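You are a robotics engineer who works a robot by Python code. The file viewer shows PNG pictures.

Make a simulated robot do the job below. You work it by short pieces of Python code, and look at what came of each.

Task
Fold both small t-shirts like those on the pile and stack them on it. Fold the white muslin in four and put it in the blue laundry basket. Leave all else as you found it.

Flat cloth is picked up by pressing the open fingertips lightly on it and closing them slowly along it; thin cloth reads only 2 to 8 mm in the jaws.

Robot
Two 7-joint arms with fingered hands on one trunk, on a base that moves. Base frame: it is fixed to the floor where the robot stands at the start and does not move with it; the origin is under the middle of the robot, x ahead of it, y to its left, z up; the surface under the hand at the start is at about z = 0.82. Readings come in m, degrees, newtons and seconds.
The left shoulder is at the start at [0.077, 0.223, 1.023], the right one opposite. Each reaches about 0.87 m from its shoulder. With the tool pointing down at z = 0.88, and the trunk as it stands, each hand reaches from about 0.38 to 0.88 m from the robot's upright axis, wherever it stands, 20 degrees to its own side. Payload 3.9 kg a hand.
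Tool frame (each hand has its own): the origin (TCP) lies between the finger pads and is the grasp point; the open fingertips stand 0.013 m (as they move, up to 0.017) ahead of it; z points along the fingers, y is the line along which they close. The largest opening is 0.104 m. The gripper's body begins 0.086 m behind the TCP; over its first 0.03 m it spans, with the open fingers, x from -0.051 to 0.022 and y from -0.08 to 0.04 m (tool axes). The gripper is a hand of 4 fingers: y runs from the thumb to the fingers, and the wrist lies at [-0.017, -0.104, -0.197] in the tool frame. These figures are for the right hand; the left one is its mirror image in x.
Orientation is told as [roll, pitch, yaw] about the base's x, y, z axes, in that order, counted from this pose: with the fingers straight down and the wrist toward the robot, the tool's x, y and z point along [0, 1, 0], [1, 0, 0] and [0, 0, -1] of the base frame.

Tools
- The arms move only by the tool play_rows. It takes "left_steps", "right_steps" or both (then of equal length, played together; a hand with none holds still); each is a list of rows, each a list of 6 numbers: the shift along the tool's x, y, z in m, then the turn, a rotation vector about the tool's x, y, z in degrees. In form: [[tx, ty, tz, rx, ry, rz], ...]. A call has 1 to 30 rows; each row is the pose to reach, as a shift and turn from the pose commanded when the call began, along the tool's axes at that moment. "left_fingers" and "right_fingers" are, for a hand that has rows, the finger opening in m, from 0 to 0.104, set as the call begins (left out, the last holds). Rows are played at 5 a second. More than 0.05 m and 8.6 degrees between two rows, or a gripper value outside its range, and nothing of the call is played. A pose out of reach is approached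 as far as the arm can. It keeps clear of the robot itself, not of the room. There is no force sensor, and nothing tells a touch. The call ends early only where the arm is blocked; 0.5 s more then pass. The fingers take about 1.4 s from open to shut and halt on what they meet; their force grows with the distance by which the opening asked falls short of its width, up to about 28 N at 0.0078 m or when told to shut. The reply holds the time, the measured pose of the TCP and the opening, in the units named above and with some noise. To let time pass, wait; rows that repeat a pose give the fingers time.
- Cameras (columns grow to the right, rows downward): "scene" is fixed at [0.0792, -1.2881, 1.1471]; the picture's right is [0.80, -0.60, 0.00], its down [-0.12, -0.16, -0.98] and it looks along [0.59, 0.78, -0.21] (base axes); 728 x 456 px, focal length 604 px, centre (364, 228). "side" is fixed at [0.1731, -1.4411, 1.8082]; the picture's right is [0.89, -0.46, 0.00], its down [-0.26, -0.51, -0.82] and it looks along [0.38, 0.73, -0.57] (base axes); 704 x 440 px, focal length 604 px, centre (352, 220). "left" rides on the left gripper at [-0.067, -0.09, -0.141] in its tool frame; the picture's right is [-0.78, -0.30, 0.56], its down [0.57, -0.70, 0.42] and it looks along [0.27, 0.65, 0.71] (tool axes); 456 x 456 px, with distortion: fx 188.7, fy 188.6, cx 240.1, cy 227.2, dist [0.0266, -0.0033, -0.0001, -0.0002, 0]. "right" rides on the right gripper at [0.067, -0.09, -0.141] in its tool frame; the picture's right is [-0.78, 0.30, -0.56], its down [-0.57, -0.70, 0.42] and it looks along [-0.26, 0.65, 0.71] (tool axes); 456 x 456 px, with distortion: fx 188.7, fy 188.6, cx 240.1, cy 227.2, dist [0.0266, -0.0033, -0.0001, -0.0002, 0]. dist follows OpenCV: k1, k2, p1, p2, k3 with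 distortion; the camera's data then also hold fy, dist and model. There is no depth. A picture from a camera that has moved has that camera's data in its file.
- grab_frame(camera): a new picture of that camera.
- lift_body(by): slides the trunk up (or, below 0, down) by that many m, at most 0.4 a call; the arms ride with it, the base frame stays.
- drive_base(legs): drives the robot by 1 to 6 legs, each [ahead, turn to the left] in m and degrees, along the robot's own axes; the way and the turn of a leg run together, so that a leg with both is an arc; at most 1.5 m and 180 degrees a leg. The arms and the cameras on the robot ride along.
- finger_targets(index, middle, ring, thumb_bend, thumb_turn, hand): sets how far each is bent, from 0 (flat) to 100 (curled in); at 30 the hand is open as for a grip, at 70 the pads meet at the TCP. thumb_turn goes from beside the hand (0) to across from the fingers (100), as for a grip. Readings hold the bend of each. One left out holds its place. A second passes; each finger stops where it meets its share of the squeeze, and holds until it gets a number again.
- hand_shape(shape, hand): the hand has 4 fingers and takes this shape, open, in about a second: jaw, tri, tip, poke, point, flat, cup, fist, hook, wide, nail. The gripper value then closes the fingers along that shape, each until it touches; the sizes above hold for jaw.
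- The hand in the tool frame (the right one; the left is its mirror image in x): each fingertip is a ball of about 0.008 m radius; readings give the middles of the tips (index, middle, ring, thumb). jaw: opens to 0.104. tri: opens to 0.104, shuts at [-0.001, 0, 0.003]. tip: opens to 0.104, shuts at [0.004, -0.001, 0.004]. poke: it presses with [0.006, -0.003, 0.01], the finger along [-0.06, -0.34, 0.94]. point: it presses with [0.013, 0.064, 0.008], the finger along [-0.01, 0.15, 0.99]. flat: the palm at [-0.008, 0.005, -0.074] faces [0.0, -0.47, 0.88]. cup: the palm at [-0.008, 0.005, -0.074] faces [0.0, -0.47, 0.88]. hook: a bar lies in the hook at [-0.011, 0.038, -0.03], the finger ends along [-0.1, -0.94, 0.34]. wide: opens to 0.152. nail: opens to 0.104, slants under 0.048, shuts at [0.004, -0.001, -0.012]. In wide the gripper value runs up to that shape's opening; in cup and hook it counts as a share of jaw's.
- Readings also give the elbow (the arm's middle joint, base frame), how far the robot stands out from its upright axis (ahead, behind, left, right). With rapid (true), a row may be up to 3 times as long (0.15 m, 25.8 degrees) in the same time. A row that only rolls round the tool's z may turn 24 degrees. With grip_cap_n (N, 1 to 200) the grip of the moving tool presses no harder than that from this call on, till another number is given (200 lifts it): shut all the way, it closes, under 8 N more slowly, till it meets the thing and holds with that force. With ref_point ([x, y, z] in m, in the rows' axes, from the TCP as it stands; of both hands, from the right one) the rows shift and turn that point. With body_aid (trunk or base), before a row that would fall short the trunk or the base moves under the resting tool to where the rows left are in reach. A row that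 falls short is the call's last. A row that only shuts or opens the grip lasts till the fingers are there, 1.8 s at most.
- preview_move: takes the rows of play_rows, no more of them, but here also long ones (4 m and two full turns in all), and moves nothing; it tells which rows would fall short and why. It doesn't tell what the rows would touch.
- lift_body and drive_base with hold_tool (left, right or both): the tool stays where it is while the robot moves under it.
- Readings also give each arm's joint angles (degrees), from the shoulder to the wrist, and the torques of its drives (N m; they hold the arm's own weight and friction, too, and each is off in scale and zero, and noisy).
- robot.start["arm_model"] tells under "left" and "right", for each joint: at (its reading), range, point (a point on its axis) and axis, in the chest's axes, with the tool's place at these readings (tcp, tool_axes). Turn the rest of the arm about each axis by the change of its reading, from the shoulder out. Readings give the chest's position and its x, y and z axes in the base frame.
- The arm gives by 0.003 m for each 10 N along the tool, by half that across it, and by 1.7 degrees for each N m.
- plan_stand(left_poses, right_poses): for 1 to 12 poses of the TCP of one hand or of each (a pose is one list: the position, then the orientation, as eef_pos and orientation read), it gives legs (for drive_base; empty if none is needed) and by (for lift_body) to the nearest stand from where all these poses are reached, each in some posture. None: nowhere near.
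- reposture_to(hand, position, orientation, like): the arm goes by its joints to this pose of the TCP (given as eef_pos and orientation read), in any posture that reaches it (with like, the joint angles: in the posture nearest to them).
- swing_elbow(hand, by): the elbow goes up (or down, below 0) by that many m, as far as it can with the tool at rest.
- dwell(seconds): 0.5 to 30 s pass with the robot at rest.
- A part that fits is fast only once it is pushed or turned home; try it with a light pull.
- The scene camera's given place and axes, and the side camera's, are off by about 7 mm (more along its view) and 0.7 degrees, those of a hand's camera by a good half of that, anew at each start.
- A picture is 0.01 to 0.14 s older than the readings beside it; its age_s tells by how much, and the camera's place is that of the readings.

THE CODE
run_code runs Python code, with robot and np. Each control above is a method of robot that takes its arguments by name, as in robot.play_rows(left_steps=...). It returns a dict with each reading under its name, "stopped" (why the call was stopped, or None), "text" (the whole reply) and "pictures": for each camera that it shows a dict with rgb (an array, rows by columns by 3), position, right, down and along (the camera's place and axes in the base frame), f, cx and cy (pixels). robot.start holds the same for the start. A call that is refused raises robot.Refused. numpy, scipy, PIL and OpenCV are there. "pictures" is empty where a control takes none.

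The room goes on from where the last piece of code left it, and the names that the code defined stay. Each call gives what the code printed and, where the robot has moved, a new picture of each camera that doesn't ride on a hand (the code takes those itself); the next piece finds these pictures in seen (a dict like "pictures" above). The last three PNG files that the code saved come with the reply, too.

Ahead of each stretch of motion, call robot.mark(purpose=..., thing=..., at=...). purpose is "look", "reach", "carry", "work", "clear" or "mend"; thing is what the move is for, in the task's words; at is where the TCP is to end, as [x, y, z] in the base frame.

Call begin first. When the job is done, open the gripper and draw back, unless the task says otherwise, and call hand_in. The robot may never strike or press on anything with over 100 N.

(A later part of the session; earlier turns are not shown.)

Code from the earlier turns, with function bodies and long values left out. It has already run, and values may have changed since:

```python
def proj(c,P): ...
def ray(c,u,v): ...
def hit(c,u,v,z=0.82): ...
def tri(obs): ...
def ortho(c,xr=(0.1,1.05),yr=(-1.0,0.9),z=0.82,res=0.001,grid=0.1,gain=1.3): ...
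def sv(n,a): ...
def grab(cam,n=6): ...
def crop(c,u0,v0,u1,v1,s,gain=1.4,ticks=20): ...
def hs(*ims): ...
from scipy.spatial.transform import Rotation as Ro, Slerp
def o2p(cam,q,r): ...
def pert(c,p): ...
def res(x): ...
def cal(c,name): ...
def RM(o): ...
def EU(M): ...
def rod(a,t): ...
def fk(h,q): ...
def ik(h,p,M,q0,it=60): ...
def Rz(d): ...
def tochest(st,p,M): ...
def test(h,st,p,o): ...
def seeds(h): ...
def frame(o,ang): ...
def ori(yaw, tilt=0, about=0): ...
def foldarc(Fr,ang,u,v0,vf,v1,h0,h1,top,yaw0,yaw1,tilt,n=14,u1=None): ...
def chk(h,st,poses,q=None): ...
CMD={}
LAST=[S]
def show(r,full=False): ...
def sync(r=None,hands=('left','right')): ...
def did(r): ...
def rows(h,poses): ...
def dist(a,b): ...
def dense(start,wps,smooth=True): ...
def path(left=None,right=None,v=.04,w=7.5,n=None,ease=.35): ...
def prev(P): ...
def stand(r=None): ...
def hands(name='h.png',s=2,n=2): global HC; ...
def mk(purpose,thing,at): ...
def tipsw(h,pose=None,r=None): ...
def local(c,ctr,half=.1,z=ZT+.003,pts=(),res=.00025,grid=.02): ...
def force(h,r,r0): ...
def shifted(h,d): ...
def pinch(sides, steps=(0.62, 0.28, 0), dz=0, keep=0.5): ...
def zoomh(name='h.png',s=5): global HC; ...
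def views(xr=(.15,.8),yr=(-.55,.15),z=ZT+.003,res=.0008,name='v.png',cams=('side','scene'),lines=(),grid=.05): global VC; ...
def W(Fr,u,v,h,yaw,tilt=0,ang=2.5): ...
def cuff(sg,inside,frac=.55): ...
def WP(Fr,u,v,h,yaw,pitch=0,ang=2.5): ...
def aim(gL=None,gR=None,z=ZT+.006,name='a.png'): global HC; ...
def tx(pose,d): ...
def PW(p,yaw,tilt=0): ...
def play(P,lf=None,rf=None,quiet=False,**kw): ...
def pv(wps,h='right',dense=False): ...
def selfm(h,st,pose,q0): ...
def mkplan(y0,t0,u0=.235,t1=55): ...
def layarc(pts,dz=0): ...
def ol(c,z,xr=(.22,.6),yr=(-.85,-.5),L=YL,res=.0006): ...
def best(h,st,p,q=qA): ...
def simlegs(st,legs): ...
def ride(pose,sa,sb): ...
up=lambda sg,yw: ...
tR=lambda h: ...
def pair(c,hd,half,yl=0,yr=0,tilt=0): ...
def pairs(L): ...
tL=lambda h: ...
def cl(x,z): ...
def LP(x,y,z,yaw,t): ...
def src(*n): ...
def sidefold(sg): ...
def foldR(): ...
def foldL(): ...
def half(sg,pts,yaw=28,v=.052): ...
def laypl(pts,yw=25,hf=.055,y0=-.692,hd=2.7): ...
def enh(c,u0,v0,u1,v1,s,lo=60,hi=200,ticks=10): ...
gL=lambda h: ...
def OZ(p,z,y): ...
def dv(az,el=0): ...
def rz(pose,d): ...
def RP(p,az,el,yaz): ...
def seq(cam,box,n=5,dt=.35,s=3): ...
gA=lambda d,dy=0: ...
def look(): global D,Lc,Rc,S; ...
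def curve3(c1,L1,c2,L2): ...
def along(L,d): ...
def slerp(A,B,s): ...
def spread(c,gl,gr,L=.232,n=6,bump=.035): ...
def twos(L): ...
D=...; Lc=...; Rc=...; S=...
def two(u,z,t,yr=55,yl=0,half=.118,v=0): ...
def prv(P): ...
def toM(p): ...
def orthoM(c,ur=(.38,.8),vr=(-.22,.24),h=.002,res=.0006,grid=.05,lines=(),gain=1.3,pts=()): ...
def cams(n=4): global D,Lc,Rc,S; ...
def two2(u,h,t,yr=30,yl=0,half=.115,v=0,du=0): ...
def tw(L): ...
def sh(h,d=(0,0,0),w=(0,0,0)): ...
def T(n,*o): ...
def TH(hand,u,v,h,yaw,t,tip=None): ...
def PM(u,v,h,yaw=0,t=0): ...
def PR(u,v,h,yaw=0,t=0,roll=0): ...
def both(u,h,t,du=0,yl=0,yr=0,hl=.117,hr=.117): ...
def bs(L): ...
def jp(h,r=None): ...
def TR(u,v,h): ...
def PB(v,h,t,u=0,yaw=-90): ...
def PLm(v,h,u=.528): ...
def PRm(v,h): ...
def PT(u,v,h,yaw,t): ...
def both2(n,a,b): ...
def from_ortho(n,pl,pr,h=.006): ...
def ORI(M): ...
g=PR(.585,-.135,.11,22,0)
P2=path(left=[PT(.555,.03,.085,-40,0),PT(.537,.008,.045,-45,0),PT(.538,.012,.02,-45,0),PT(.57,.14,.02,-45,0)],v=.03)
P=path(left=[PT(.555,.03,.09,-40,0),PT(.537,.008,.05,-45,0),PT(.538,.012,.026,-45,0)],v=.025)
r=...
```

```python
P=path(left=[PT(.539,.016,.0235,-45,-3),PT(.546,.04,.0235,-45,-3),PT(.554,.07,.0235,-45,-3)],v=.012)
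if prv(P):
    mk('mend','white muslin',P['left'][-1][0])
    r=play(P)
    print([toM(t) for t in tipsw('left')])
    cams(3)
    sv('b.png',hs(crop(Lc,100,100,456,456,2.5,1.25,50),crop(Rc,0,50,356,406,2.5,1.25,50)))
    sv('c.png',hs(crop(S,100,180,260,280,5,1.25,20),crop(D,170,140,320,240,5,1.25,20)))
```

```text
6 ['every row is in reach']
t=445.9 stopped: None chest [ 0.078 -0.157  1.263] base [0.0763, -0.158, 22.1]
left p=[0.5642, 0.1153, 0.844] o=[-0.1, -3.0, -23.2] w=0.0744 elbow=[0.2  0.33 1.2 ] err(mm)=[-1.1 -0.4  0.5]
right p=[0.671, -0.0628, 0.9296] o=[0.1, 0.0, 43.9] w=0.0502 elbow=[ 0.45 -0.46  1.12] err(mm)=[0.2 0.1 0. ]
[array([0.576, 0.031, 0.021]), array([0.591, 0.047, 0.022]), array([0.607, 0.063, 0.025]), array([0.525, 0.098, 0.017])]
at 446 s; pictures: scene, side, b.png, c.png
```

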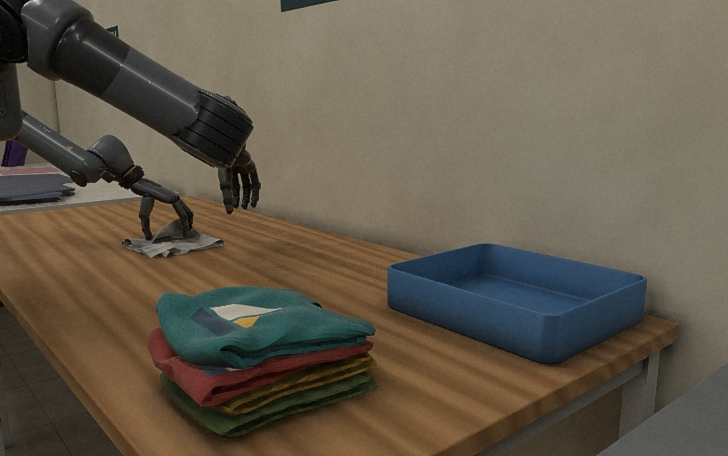

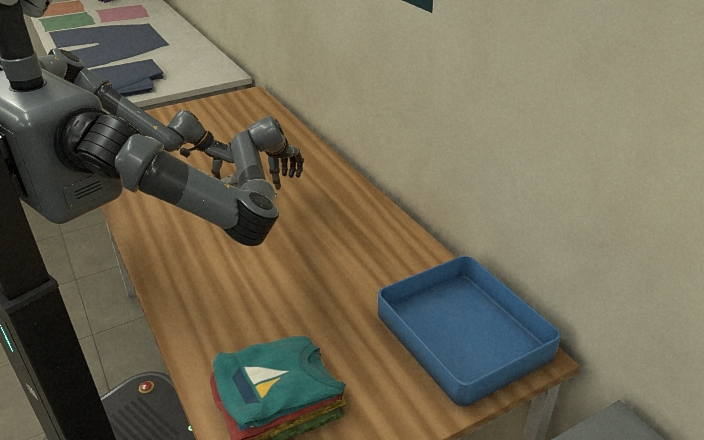

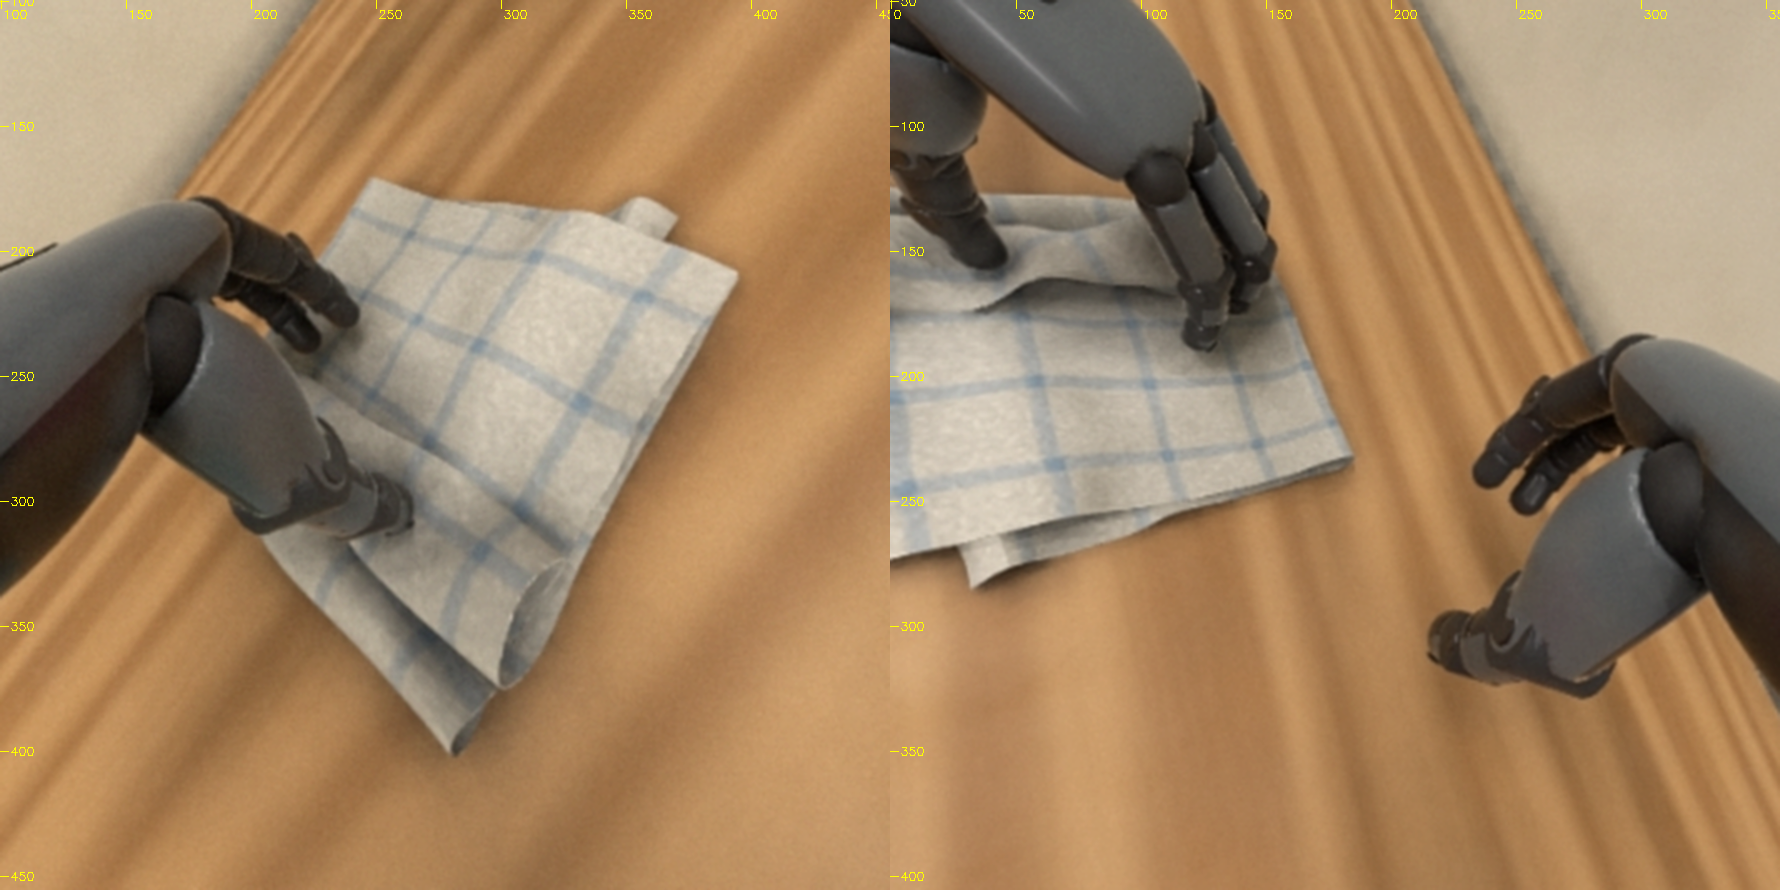

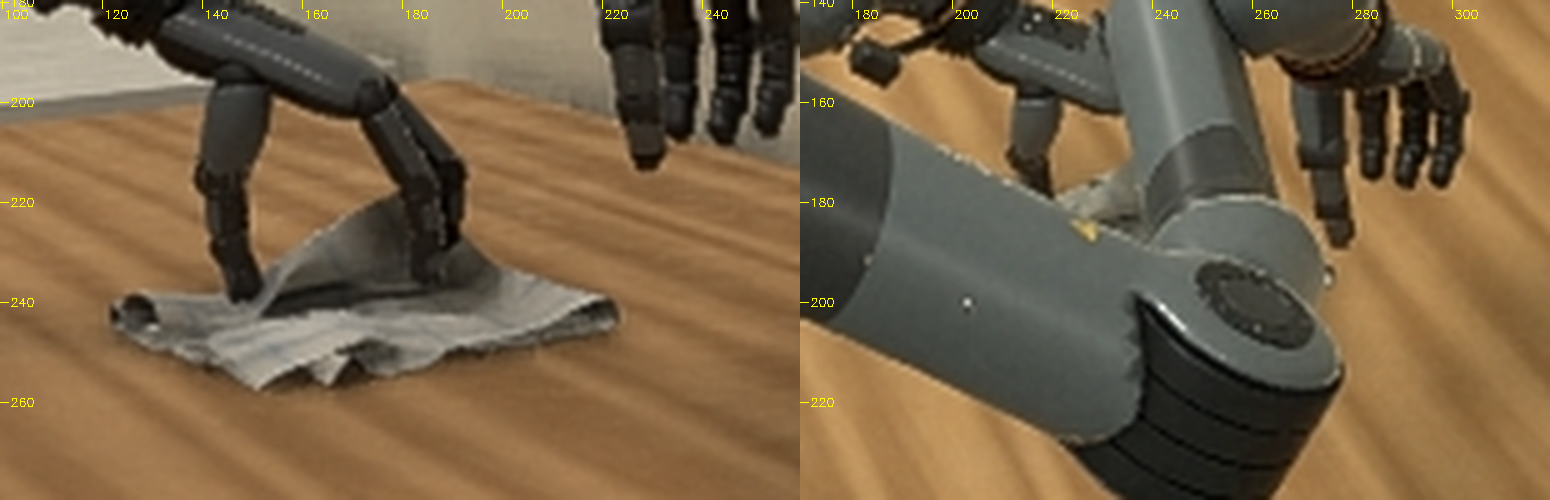

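```python
cams(5)
sv('b.png',hs(enh(Lc,200,230,360,410,5,40,210,20),enh(Rc,0,100,180,220,6,40,210,20)))
sv('a.png',hs(orthoM(Lc,(.40,.74),(-.12,.22),.01,.0005,pts=tipsw('left')),orthoM(Rc,(.40,.74),(-.12,.22),.01,.0005,pts=tipsw('left'))))
```

```text
at 446 s; pictures: b.png, a.png
```

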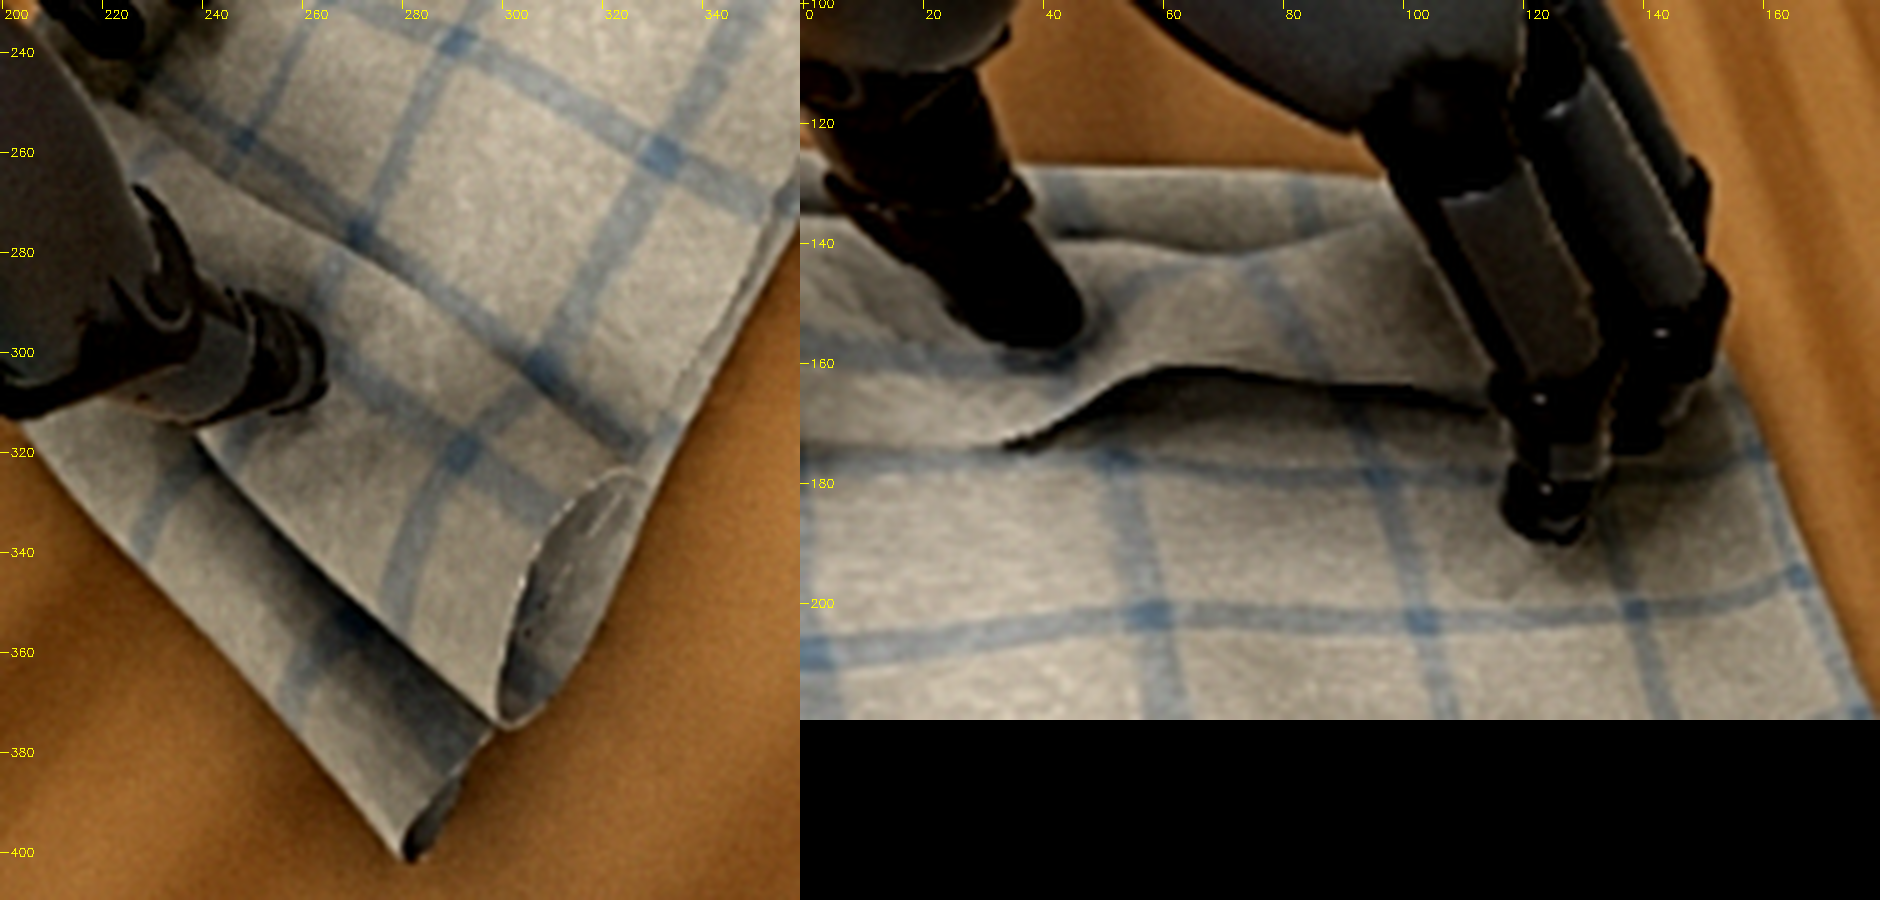

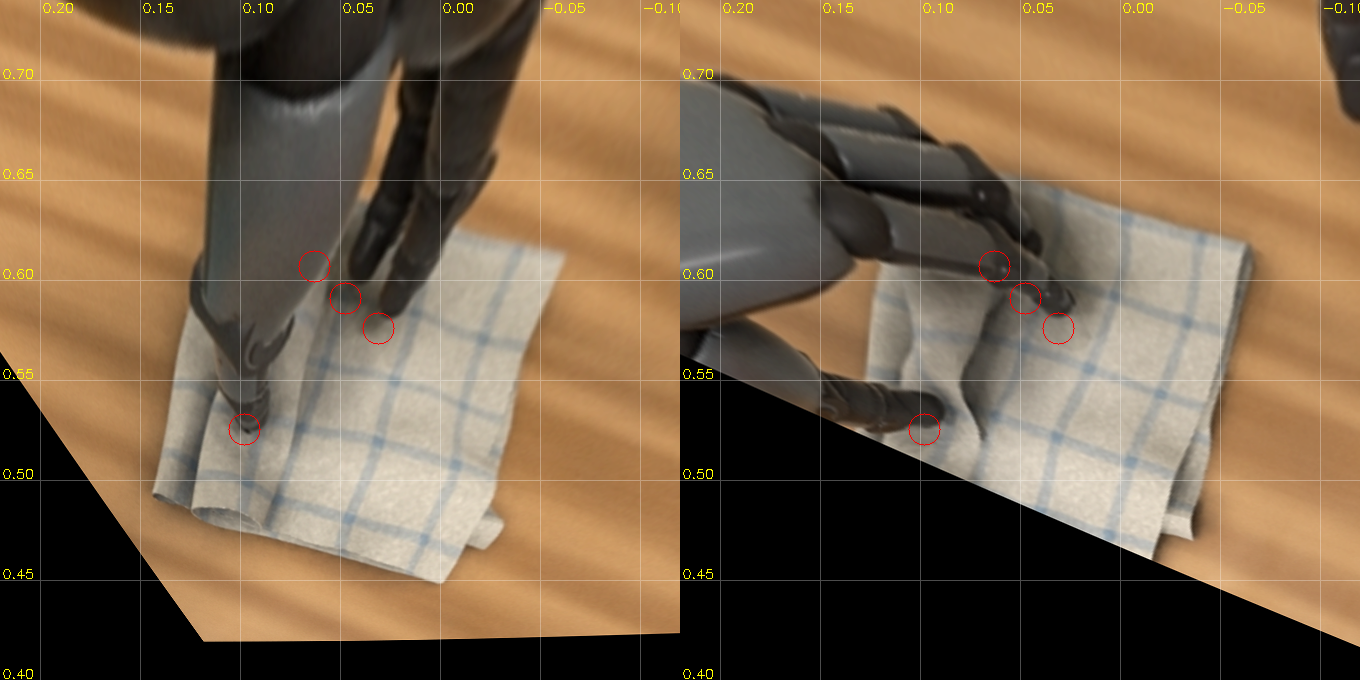

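```python
P=path(right=[PT(.53,-.05,.075,50,0),PT(.506,-.006,.04,60,0),PT(.506,-.004,.021,60,0)],v=.028)
print(len(P['right']))
if prv(P):
    mk('mend','white muslin',P['right'][-1][0])
    r0=play(P,rf=.024)
    print([toM(t) for t in tipsw('right')])
    cams(3)
    sv('b.png',hs(crop(Lc,100,100,456,456,2.5,1.25,50),crop(Rc,50,50,406,406,2.5,1.25,50)))
```

```text
7
7 ['every row is in reach']
t=447.9 stopped: None chest [ 0.078 -0.157  1.263] base [0.0763, -0.1579, 22.1]
left p=[0.5642, 0.115, 0.8441] o=[-0.1, -3.0, -23.2] w=0.0647 elbow=[0.2  0.33 1.2 ] err(mm)=[-1.1 -0.7  0.6]
right p=[0.5474, 0.0289, 0.8416] o=[-0.1, 0.2, 82.0] w=0.0215 elbow=[ 0.45 -0.41  1.09] err(mm)=[-1.1 -0.2  0.6]
[array([0.507, 0.017, 0.017]), array([0.525, 0.008, 0.017]), array([ 0.542, -0.002,  0.022]), array([ 0.495, -0.021,  0.018])]
at 448 s; pictures: scene, side, b.png
```

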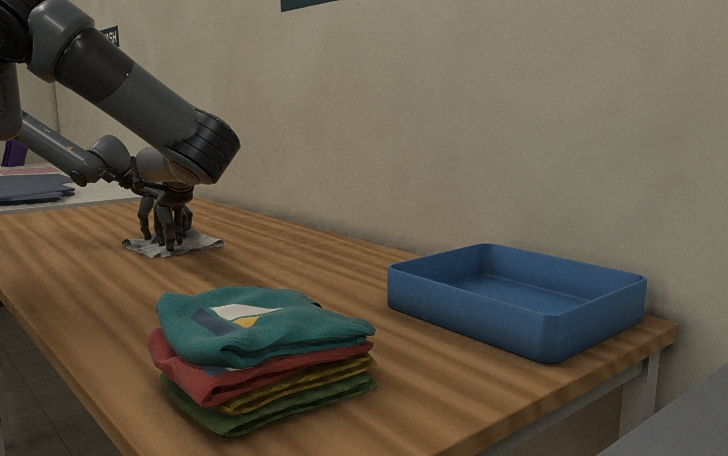

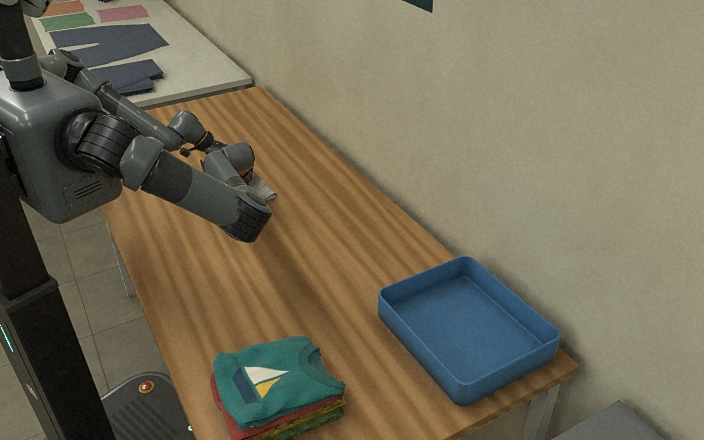

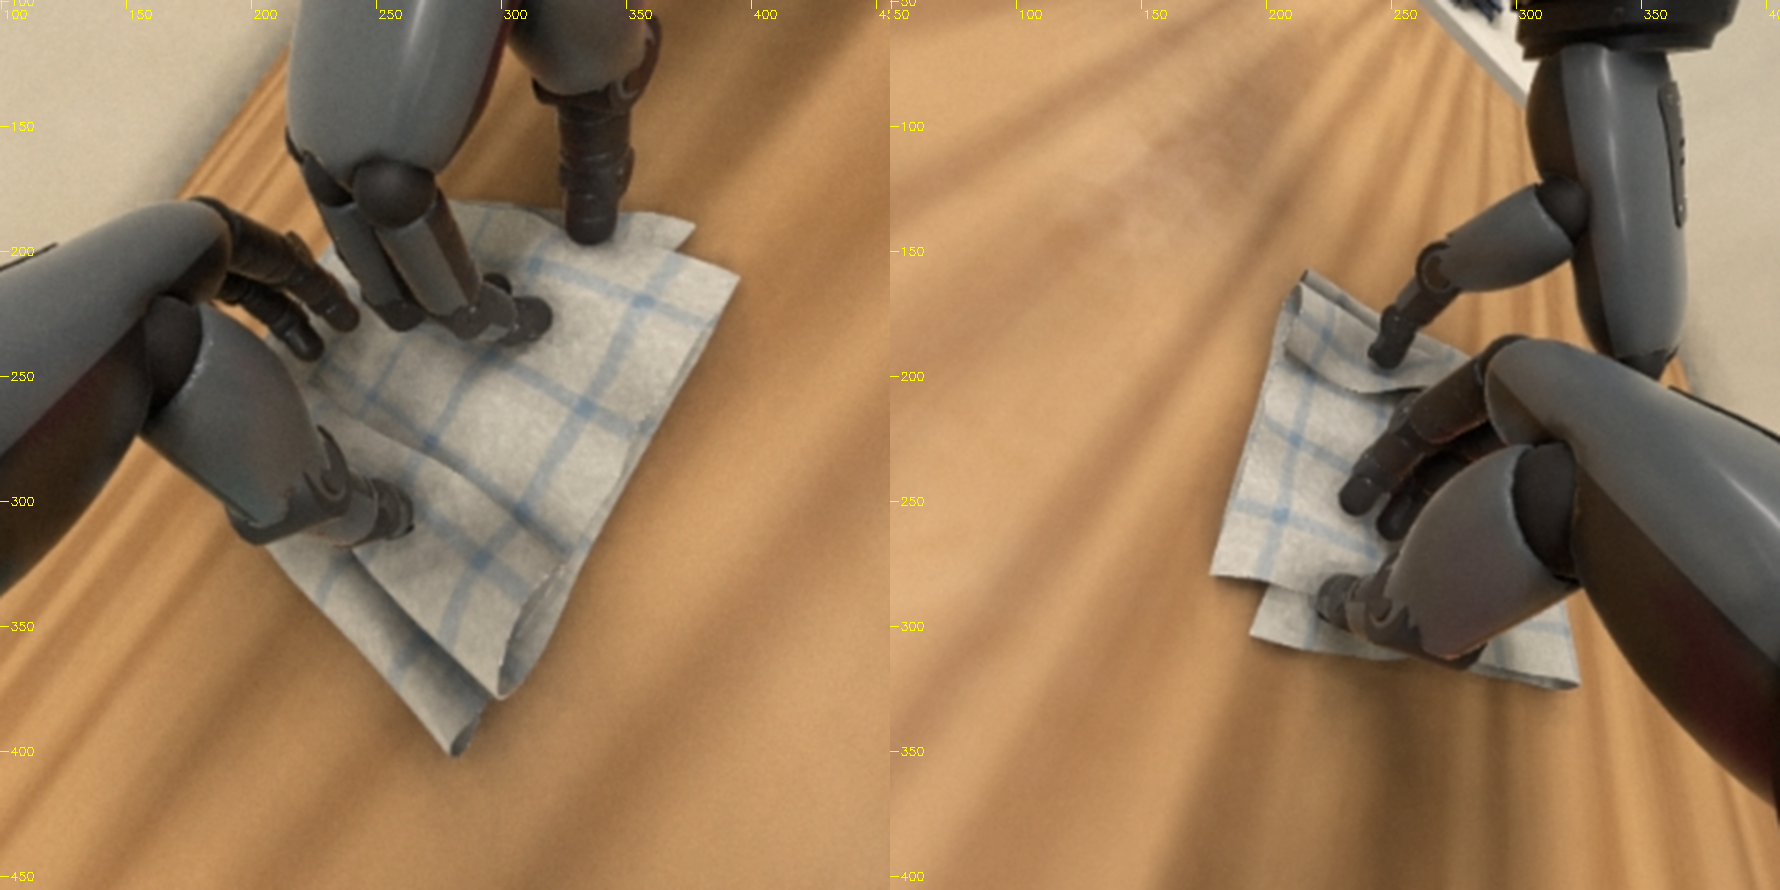

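```python
print(LAST[0]['text'])
print([toM(t) for t in tipsw('left')])
```

```text
time_s: 447.9
left_eef_pos: [0.5642, 0.115, 0.8441]
left_orientation: [-0.1, -3.0, -23.2]
left_width: 0.0647
left_shape: jaw
left_bend: [44.0, 45.0, 49.0, 45.0, 100.0]
left_fingertips: [[-0.0116, 0.041, 0.0039], [0.0115, 0.0407, 0.0037], [0.0337, 0.0345, 0.0011], [-0.0002, -0.0403, 0.0027]]
left_joint angles: [59.3, 56.1, -94.8, 103.2, 30.5, -23.4, 51.2]
left_joint torques: [16.29, 4.86, 11.84, 2.7, -0.95, 0.6, -0.03]
left_elbow: [0.199, 0.3329, 1.1989]
right_eef_pos: [0.5474, 0.0289, 0.8416]
right_orientation: [-0.1, 0.2, 82.0]
right_width: 0.0215
right_shape: jaw
right_bend: [61.0, 61.0, 61.0, 63.0, 100.0]
right_fingertips: [[0.0085, 0.0188, 0.0041], [-0.0113, 0.0201, 0.0043], [-0.0314, 0.0207, 0.0], [0.0, -0.0194, 0.0036]]
right_joint angles: [35.3, 41.2, -63.3, 106.0, 44.8, -47.5, 7.8]
right_joint torques: [12.13, 2.15, 7.09, 5.25, -0.74, 0.92, 0.07]
right_elbow: [0.4519, -0.41, 1.087]
right joints allow a turn about the tool's z of: [90.0, -140.0]
trunk travel left (down, up): [-0.717, 0.223]
robot x, y, heading: [0.0763, -0.1579, 22.1]
stands out: [0.63, 0.24, 0.48, 0.44]
chest position: [0.0779, -0.157, 1.2631]
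chest axes: [[0.9269, 0.3752, -0.0001], [-0.3752, 0.9269, 0.0001], [0.0001, -0.0001, 1.0]]
[array([0.574, 0.032, 0.022]), array([0.59 , 0.049, 0.023]), array([0.601, 0.069, 0.025]), array([0.524, 0.098, 0.019])]
at 448 s; pictures: none, as the robot has not moved
```

```python
r0=LAST[0]
P=path(left=[PT(.554,.072,.0195,-45,-6)],right=[PT(.506,-.004,.0135,60,0)],n=2)
mk('mend','white muslin',P['left'][-1][0])
r=play(P)
print(force('left',r,r0),force('right',r,r0))
print([toM(t) for t in tipsw('left')],r['left_bend'],r['left_fingertips']);print([toM(t) for t in tipsw('right')])
cams(3)
sv('b.png',hs(crop(Lc,100,100,456,456,2.5,1.25,50),crop(Rc,50,50,406,406,2.5,1.25,50)))
```

```text
t=448.9 stopped: None chest [ 0.078 -0.157  1.263] base [0.0763, -0.1579, 22.1]
left p=[0.5631, 0.1177, 0.8404] o=[0.2, -5.9, -23.3] w=0.0617 elbow=[0.18 0.34 1.18] err(mm)=[-1.4  0.2  0.9]
right p=[0.5483, 0.0294, 0.8351] o=[-0.2, -0.1, 82.4] w=0.0215 elbow=[ 0.45 -0.41  1.09] err(mm)=[-0.2  0.3  1.6]
[ 3.7 -2.5 -3.8] [ 0.1 -0.9  2.7]
[array([0.574, 0.037, 0.021]), array([0.588, 0.054, 0.021]), array([0.6  , 0.072, 0.023]), array([0.525, 0.101, 0.014])] [45.0, 47.0, 50.0, 47.0, 100.0] [[-0.0101, 0.04, 0.0038], [0.0115, 0.0379, 0.0037], [0.0329, 0.0338, 0.001], [0.0, -0.0403, 0.0026]]
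[array([0.508, 0.017, 0.011]), array([0.524, 0.007, 0.011]), array([ 0.543, -0.001,  0.015]), array([ 0.496, -0.02 ,  0.011])]
at 449 s; pictures: scene, side, b.png
```

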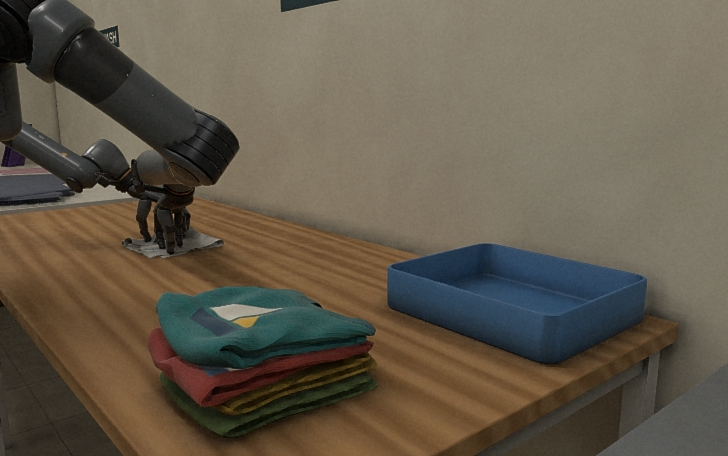

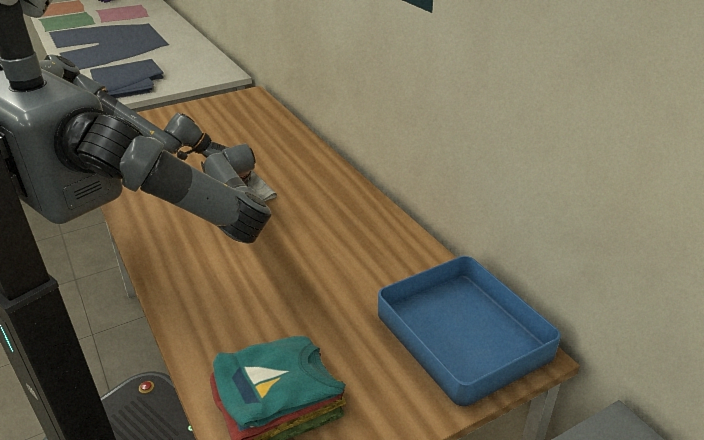

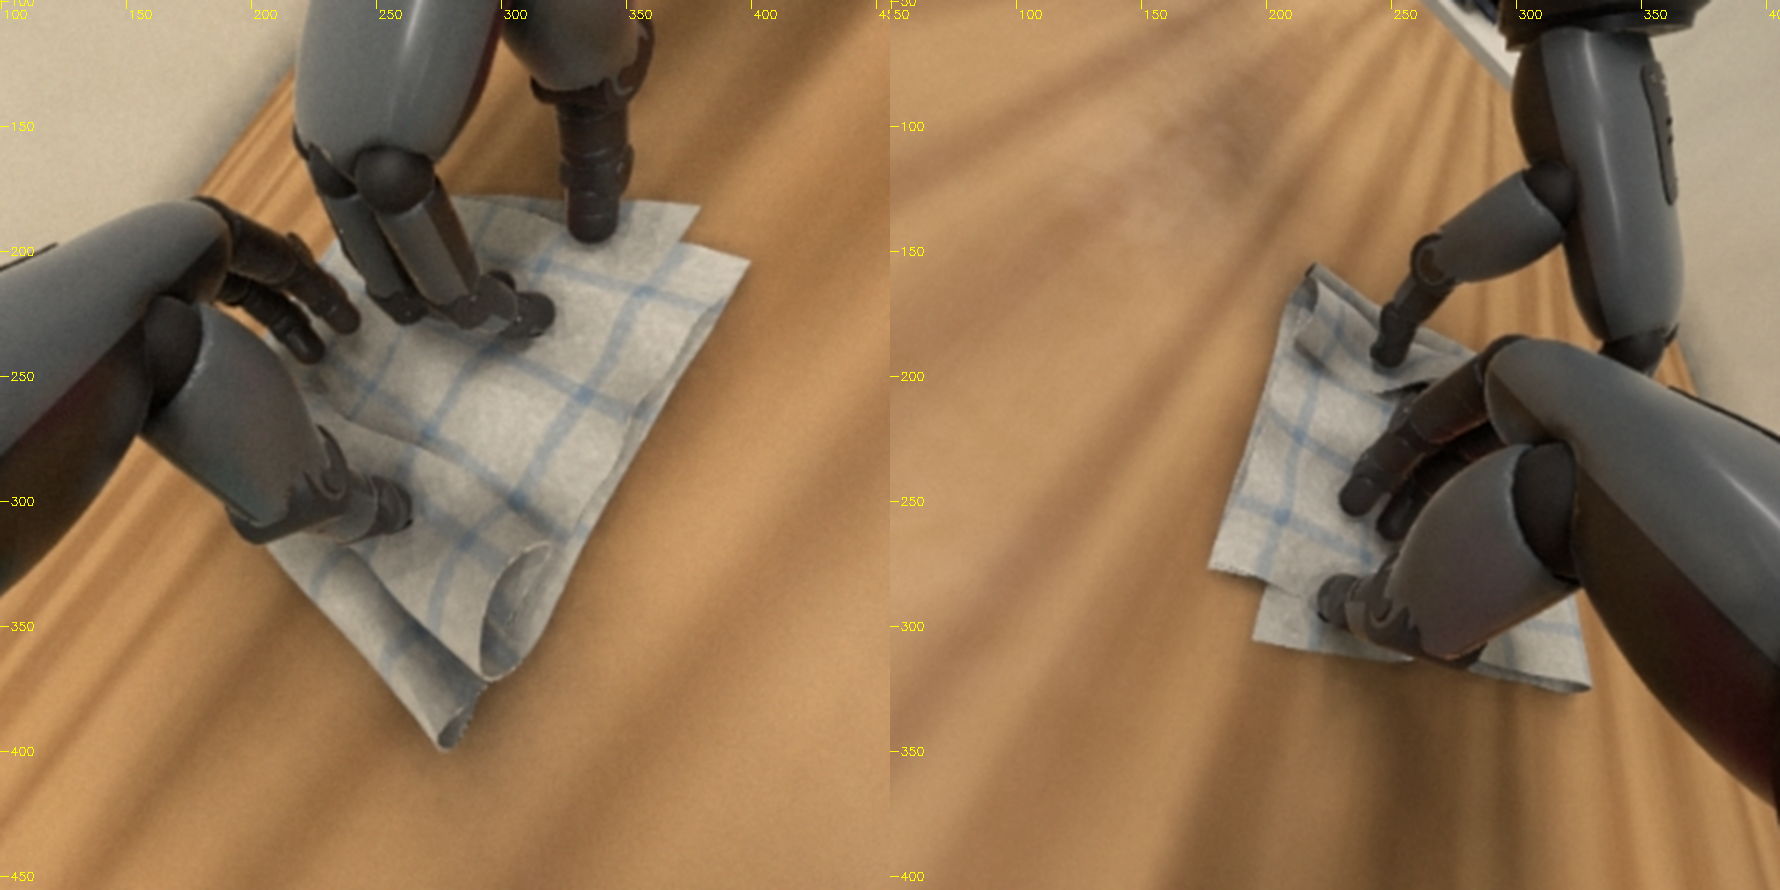

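```python
P=path(left=[PT(.555,.080,.018,-45,-6),PT(.559,.105,.0175,-45,-6)],v=.008)
if prv(P):
    mk('mend','white muslin',P['left'][-1][0])
    r=play(P)
    print([toM(t) for t in tipsw('left')],r['left_bend'])
    cams(3)
    sv('b.png',hs(crop(Lc,150,120,456,426,3,1.25,50),crop(Rc,150,100,380,330,4,1.25,50)))
```

```text
5 ['every row is in reach']
t=450.5 stopped: None chest [ 0.078 -0.157  1.263] base [0.0763, -0.158, 22.1]
left p=[0.5552, 0.1497, 0.8383] o=[0.2, -5.9, -23.3] w=0.0567 elbow=[0.17 0.34 1.2 ] err(mm)=[-1.6 -0.3  0.8]
right p=[0.5482, 0.0293, 0.8355] o=[-0.2, -0.1, 82.4] w=0.0212 elbow=[ 0.45 -0.41  1.09] err(mm)=[-0.3  0.2  2. ]
[array([0.577, 0.072, 0.019]), array([0.591, 0.088, 0.018]), array([0.602, 0.106, 0.02 ]), array([0.532, 0.131, 0.012])] [47.0, 48.0, 52.0, 48.0, 100.0]
at 451 s; pictures: scene, side, b.png
```

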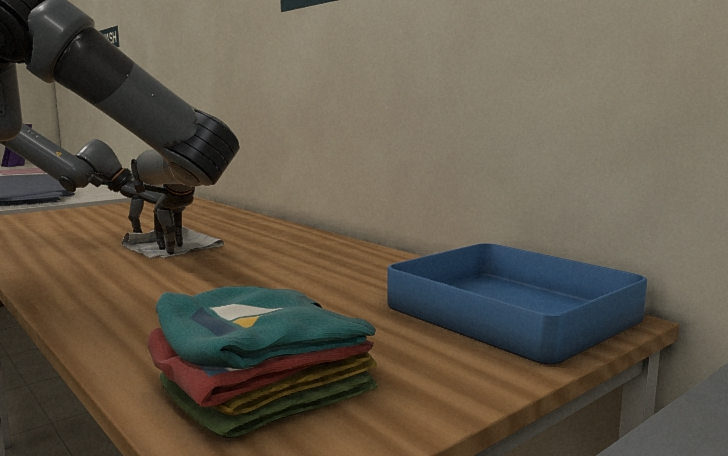

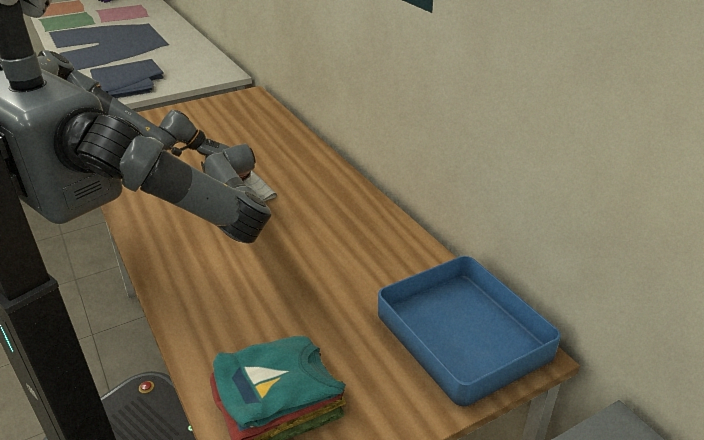

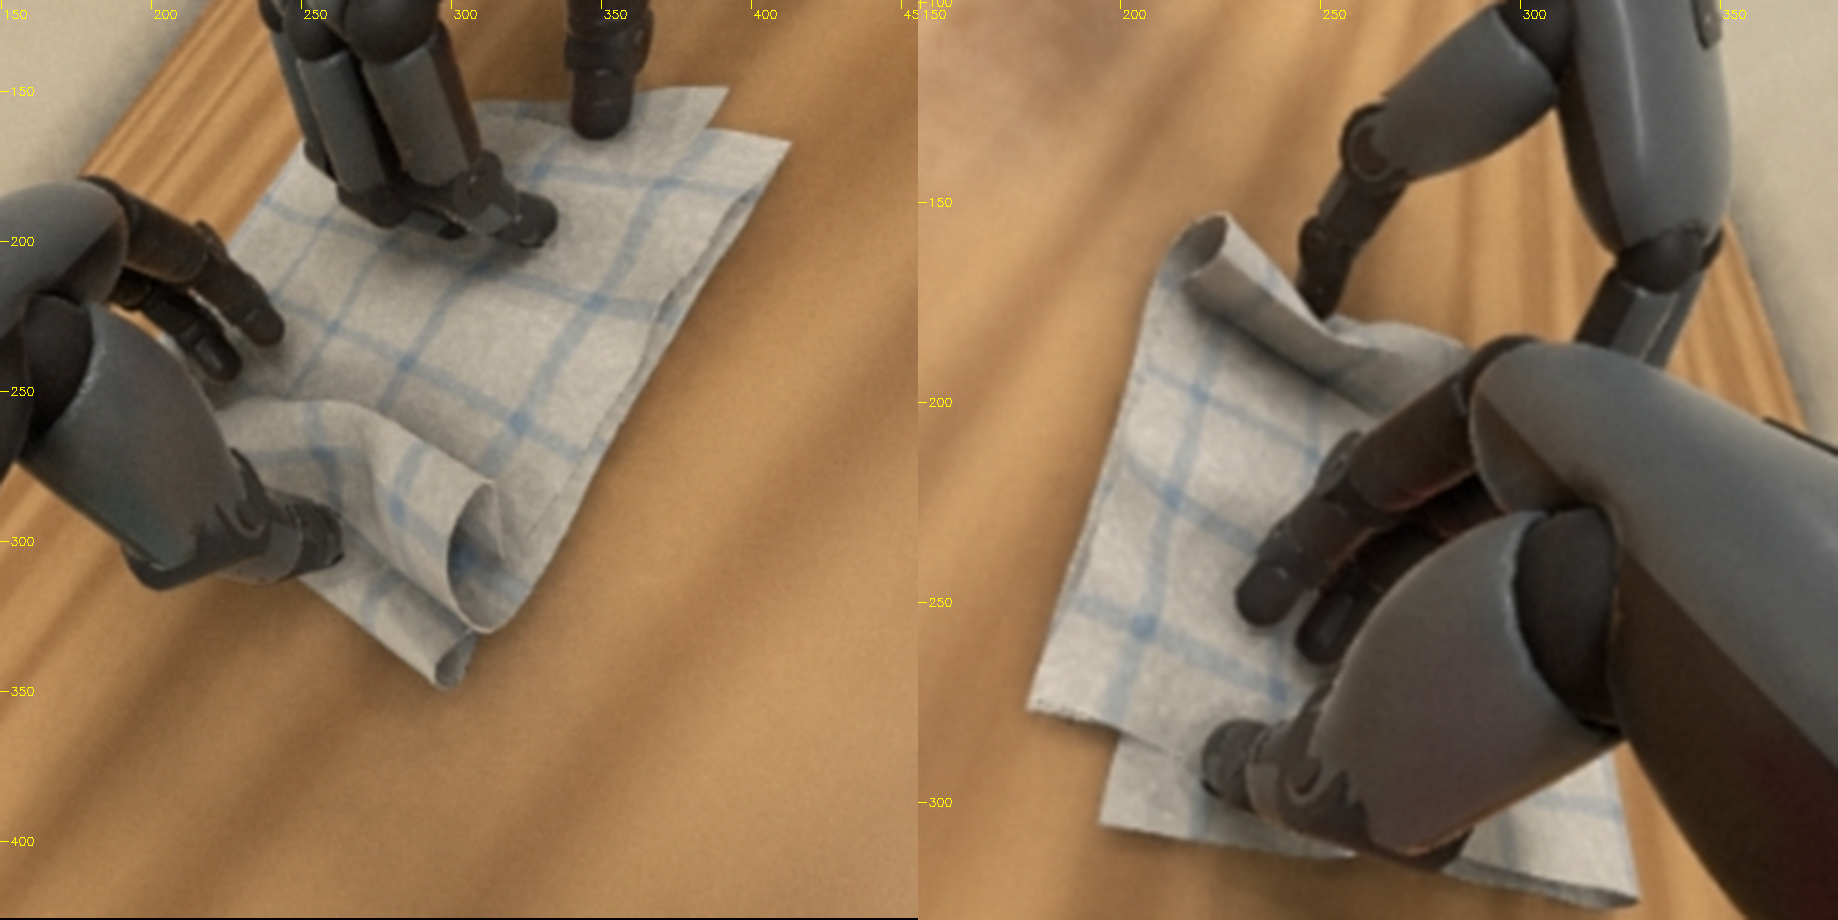

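```python
cams(5)
sv('c.png',hs(enh(S,110,190,240,270,7,30,190,10),enh(Lc,200,220,340,360,5,40,210,20)))
sv('a.png',hs(orthoM(Lc,(.40,.74),(-.12,.22),.01,.0005,pts=tipsw('left')),orthoM(Rc,(.40,.74),(-.12,.22),.01,.0005,pts=tipsw('left'))))
T('curl top',(Lc,312,280),(Rc,226,165));T('curl end',(Lc,316,305),(Rc,216,171));T('curl left',(Lc,303,325),(Rc,227,153));T('curl2',(Lc,262,254),(Rc,262,186))
```

```text
curl top [0.49  0.104 0.029] [3.4 3.4]
curl end [0.491 0.115 0.006] [2.7 2.7]
curl left [0.493 0.13  0.024] [6.4 6.4]
curl2 [0.537 0.092 0.027] [5. 5.]
at 451 s; pictures: c.png, a.png
```

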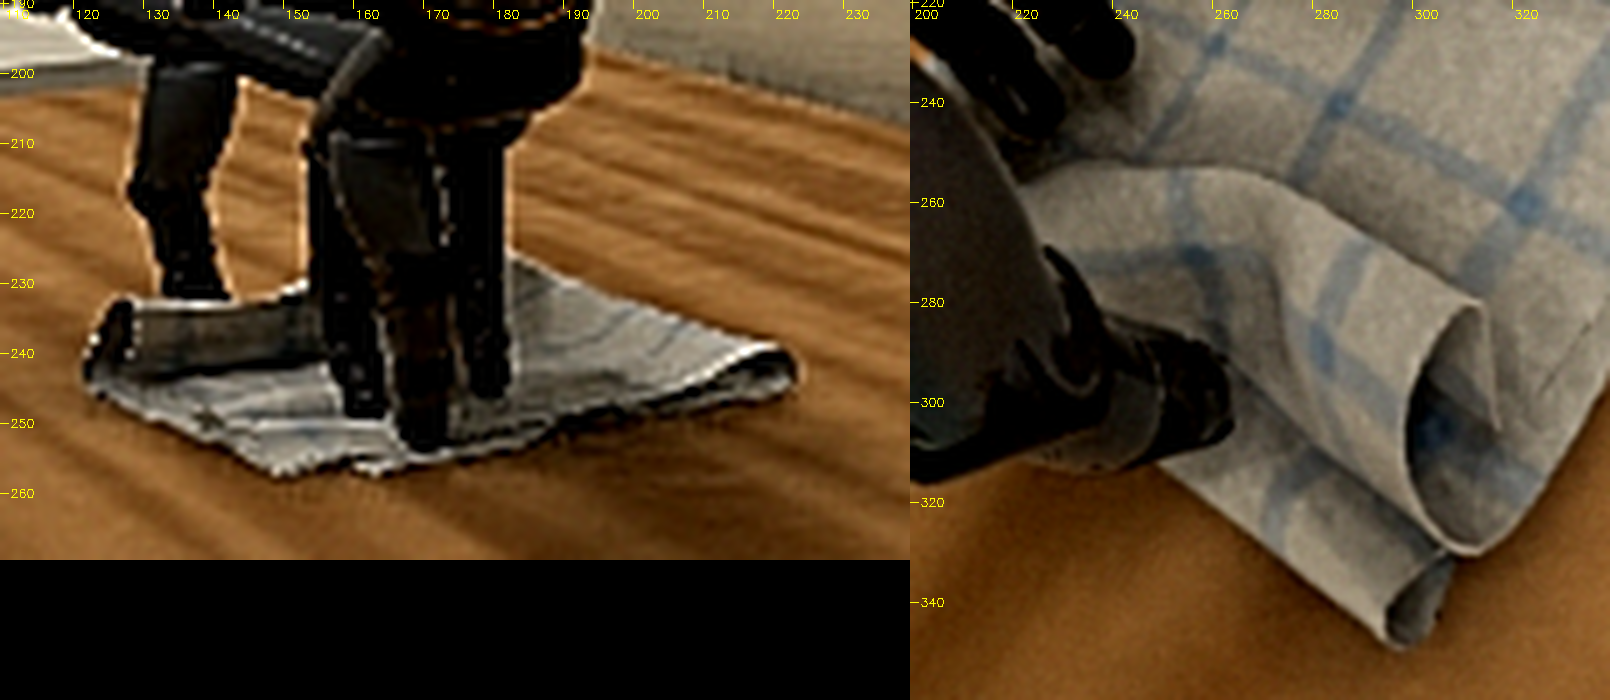

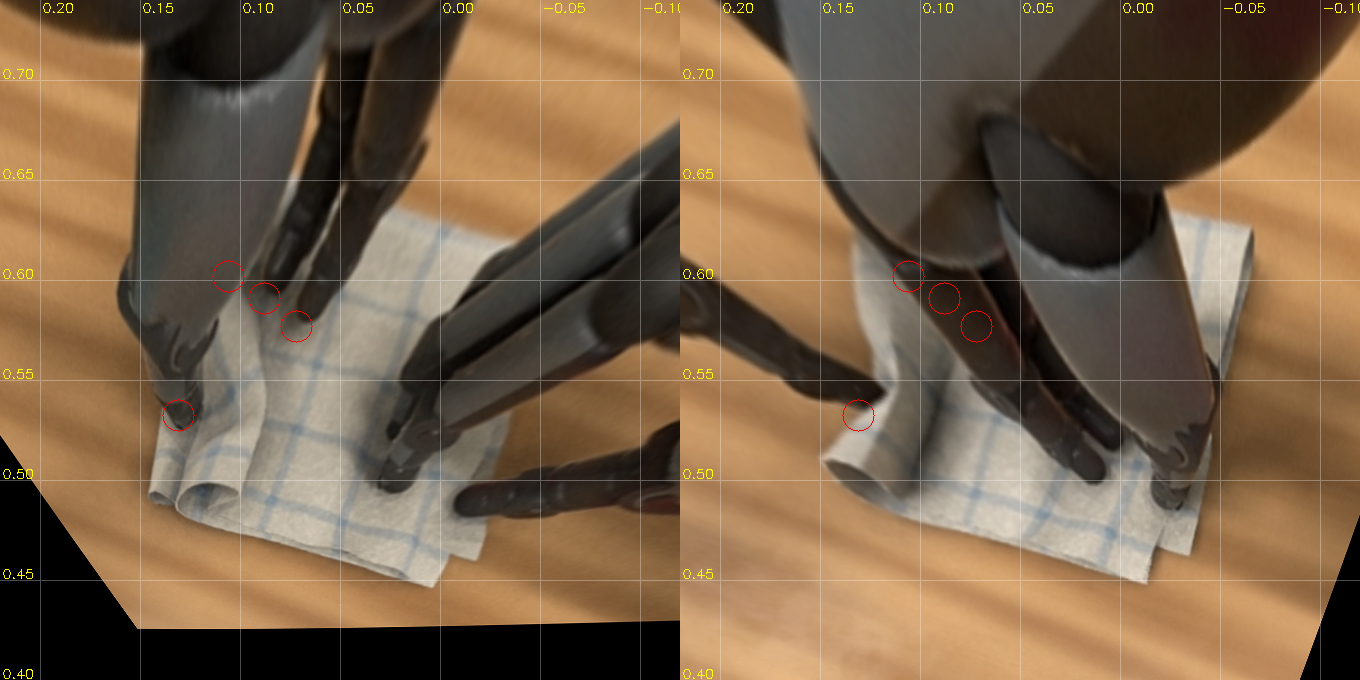

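```python
P=path(left=[PT(.555,.128,.0195,-45,1),PT(.53,.148,.0195,-45,3),PT(.497,.161,.0195,-45,3),PT(.492,.182,.021,-45,3),PT(.505,.19,.05,-43,2),PT(.58,.14,.11,-35,0)],v=.013)
Pa={'left':P['left']}
# slow on the cloth, quicker in the air
P1=path(left=[PT(.555,.128,.0195,-45,1),PT(.53,.148,.0195,-45,3),PT(.497,.161,.0195,-45,3),PT(.492,.182,.021,-45,3)],v=.013,ease=.1)
keep=CMD['left'];CMD['left']=P1['left'][-1]
P2=path(left=[PT(.503,.19,.05,-43,2),PT(.59,.135,.105,-35,0)],v=.032,ease=.2);CMD['left']=keep
P={'left':P1['left']+P2['left']}
if prv(P):
    mk('mend','white muslin',P['left'][-1][0])
    r=play(P)
    cams(4)
    sv('b.png',hs(crop(Lc,150,120,456,426,3,1.25,50),crop(Rc,150,100,380,330,4,1.25,50)))
    sv('a.png',hs(orthoM(Lc,(.40,.74),(-.12,.22),.01,.0005),enh(S,110,190,240,270,7,30,190,10)))
```

```text
14 ['every row is in reach']
t=454.4 stopped: None chest [ 0.078 -0.157  1.264] base [0.0763, -0.158, 22.1]
left p=[0.5732, 0.1893, 0.9263] o=[0.1, 0.1, -12.9] w=0.0793 elbow=[0.19 0.35 1.29] err(mm)=[-1.  -0.1  1.3]
right p=[0.548, 0.0296, 0.8352] o=[-0.2, -0.1, 82.4] w=0.0222 elbow=[ 0.45 -0.41  1.09] err(mm)=[-0.5  0.5  1.7]
at 454 s; pictures: scene, side, b.png, a.png
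```

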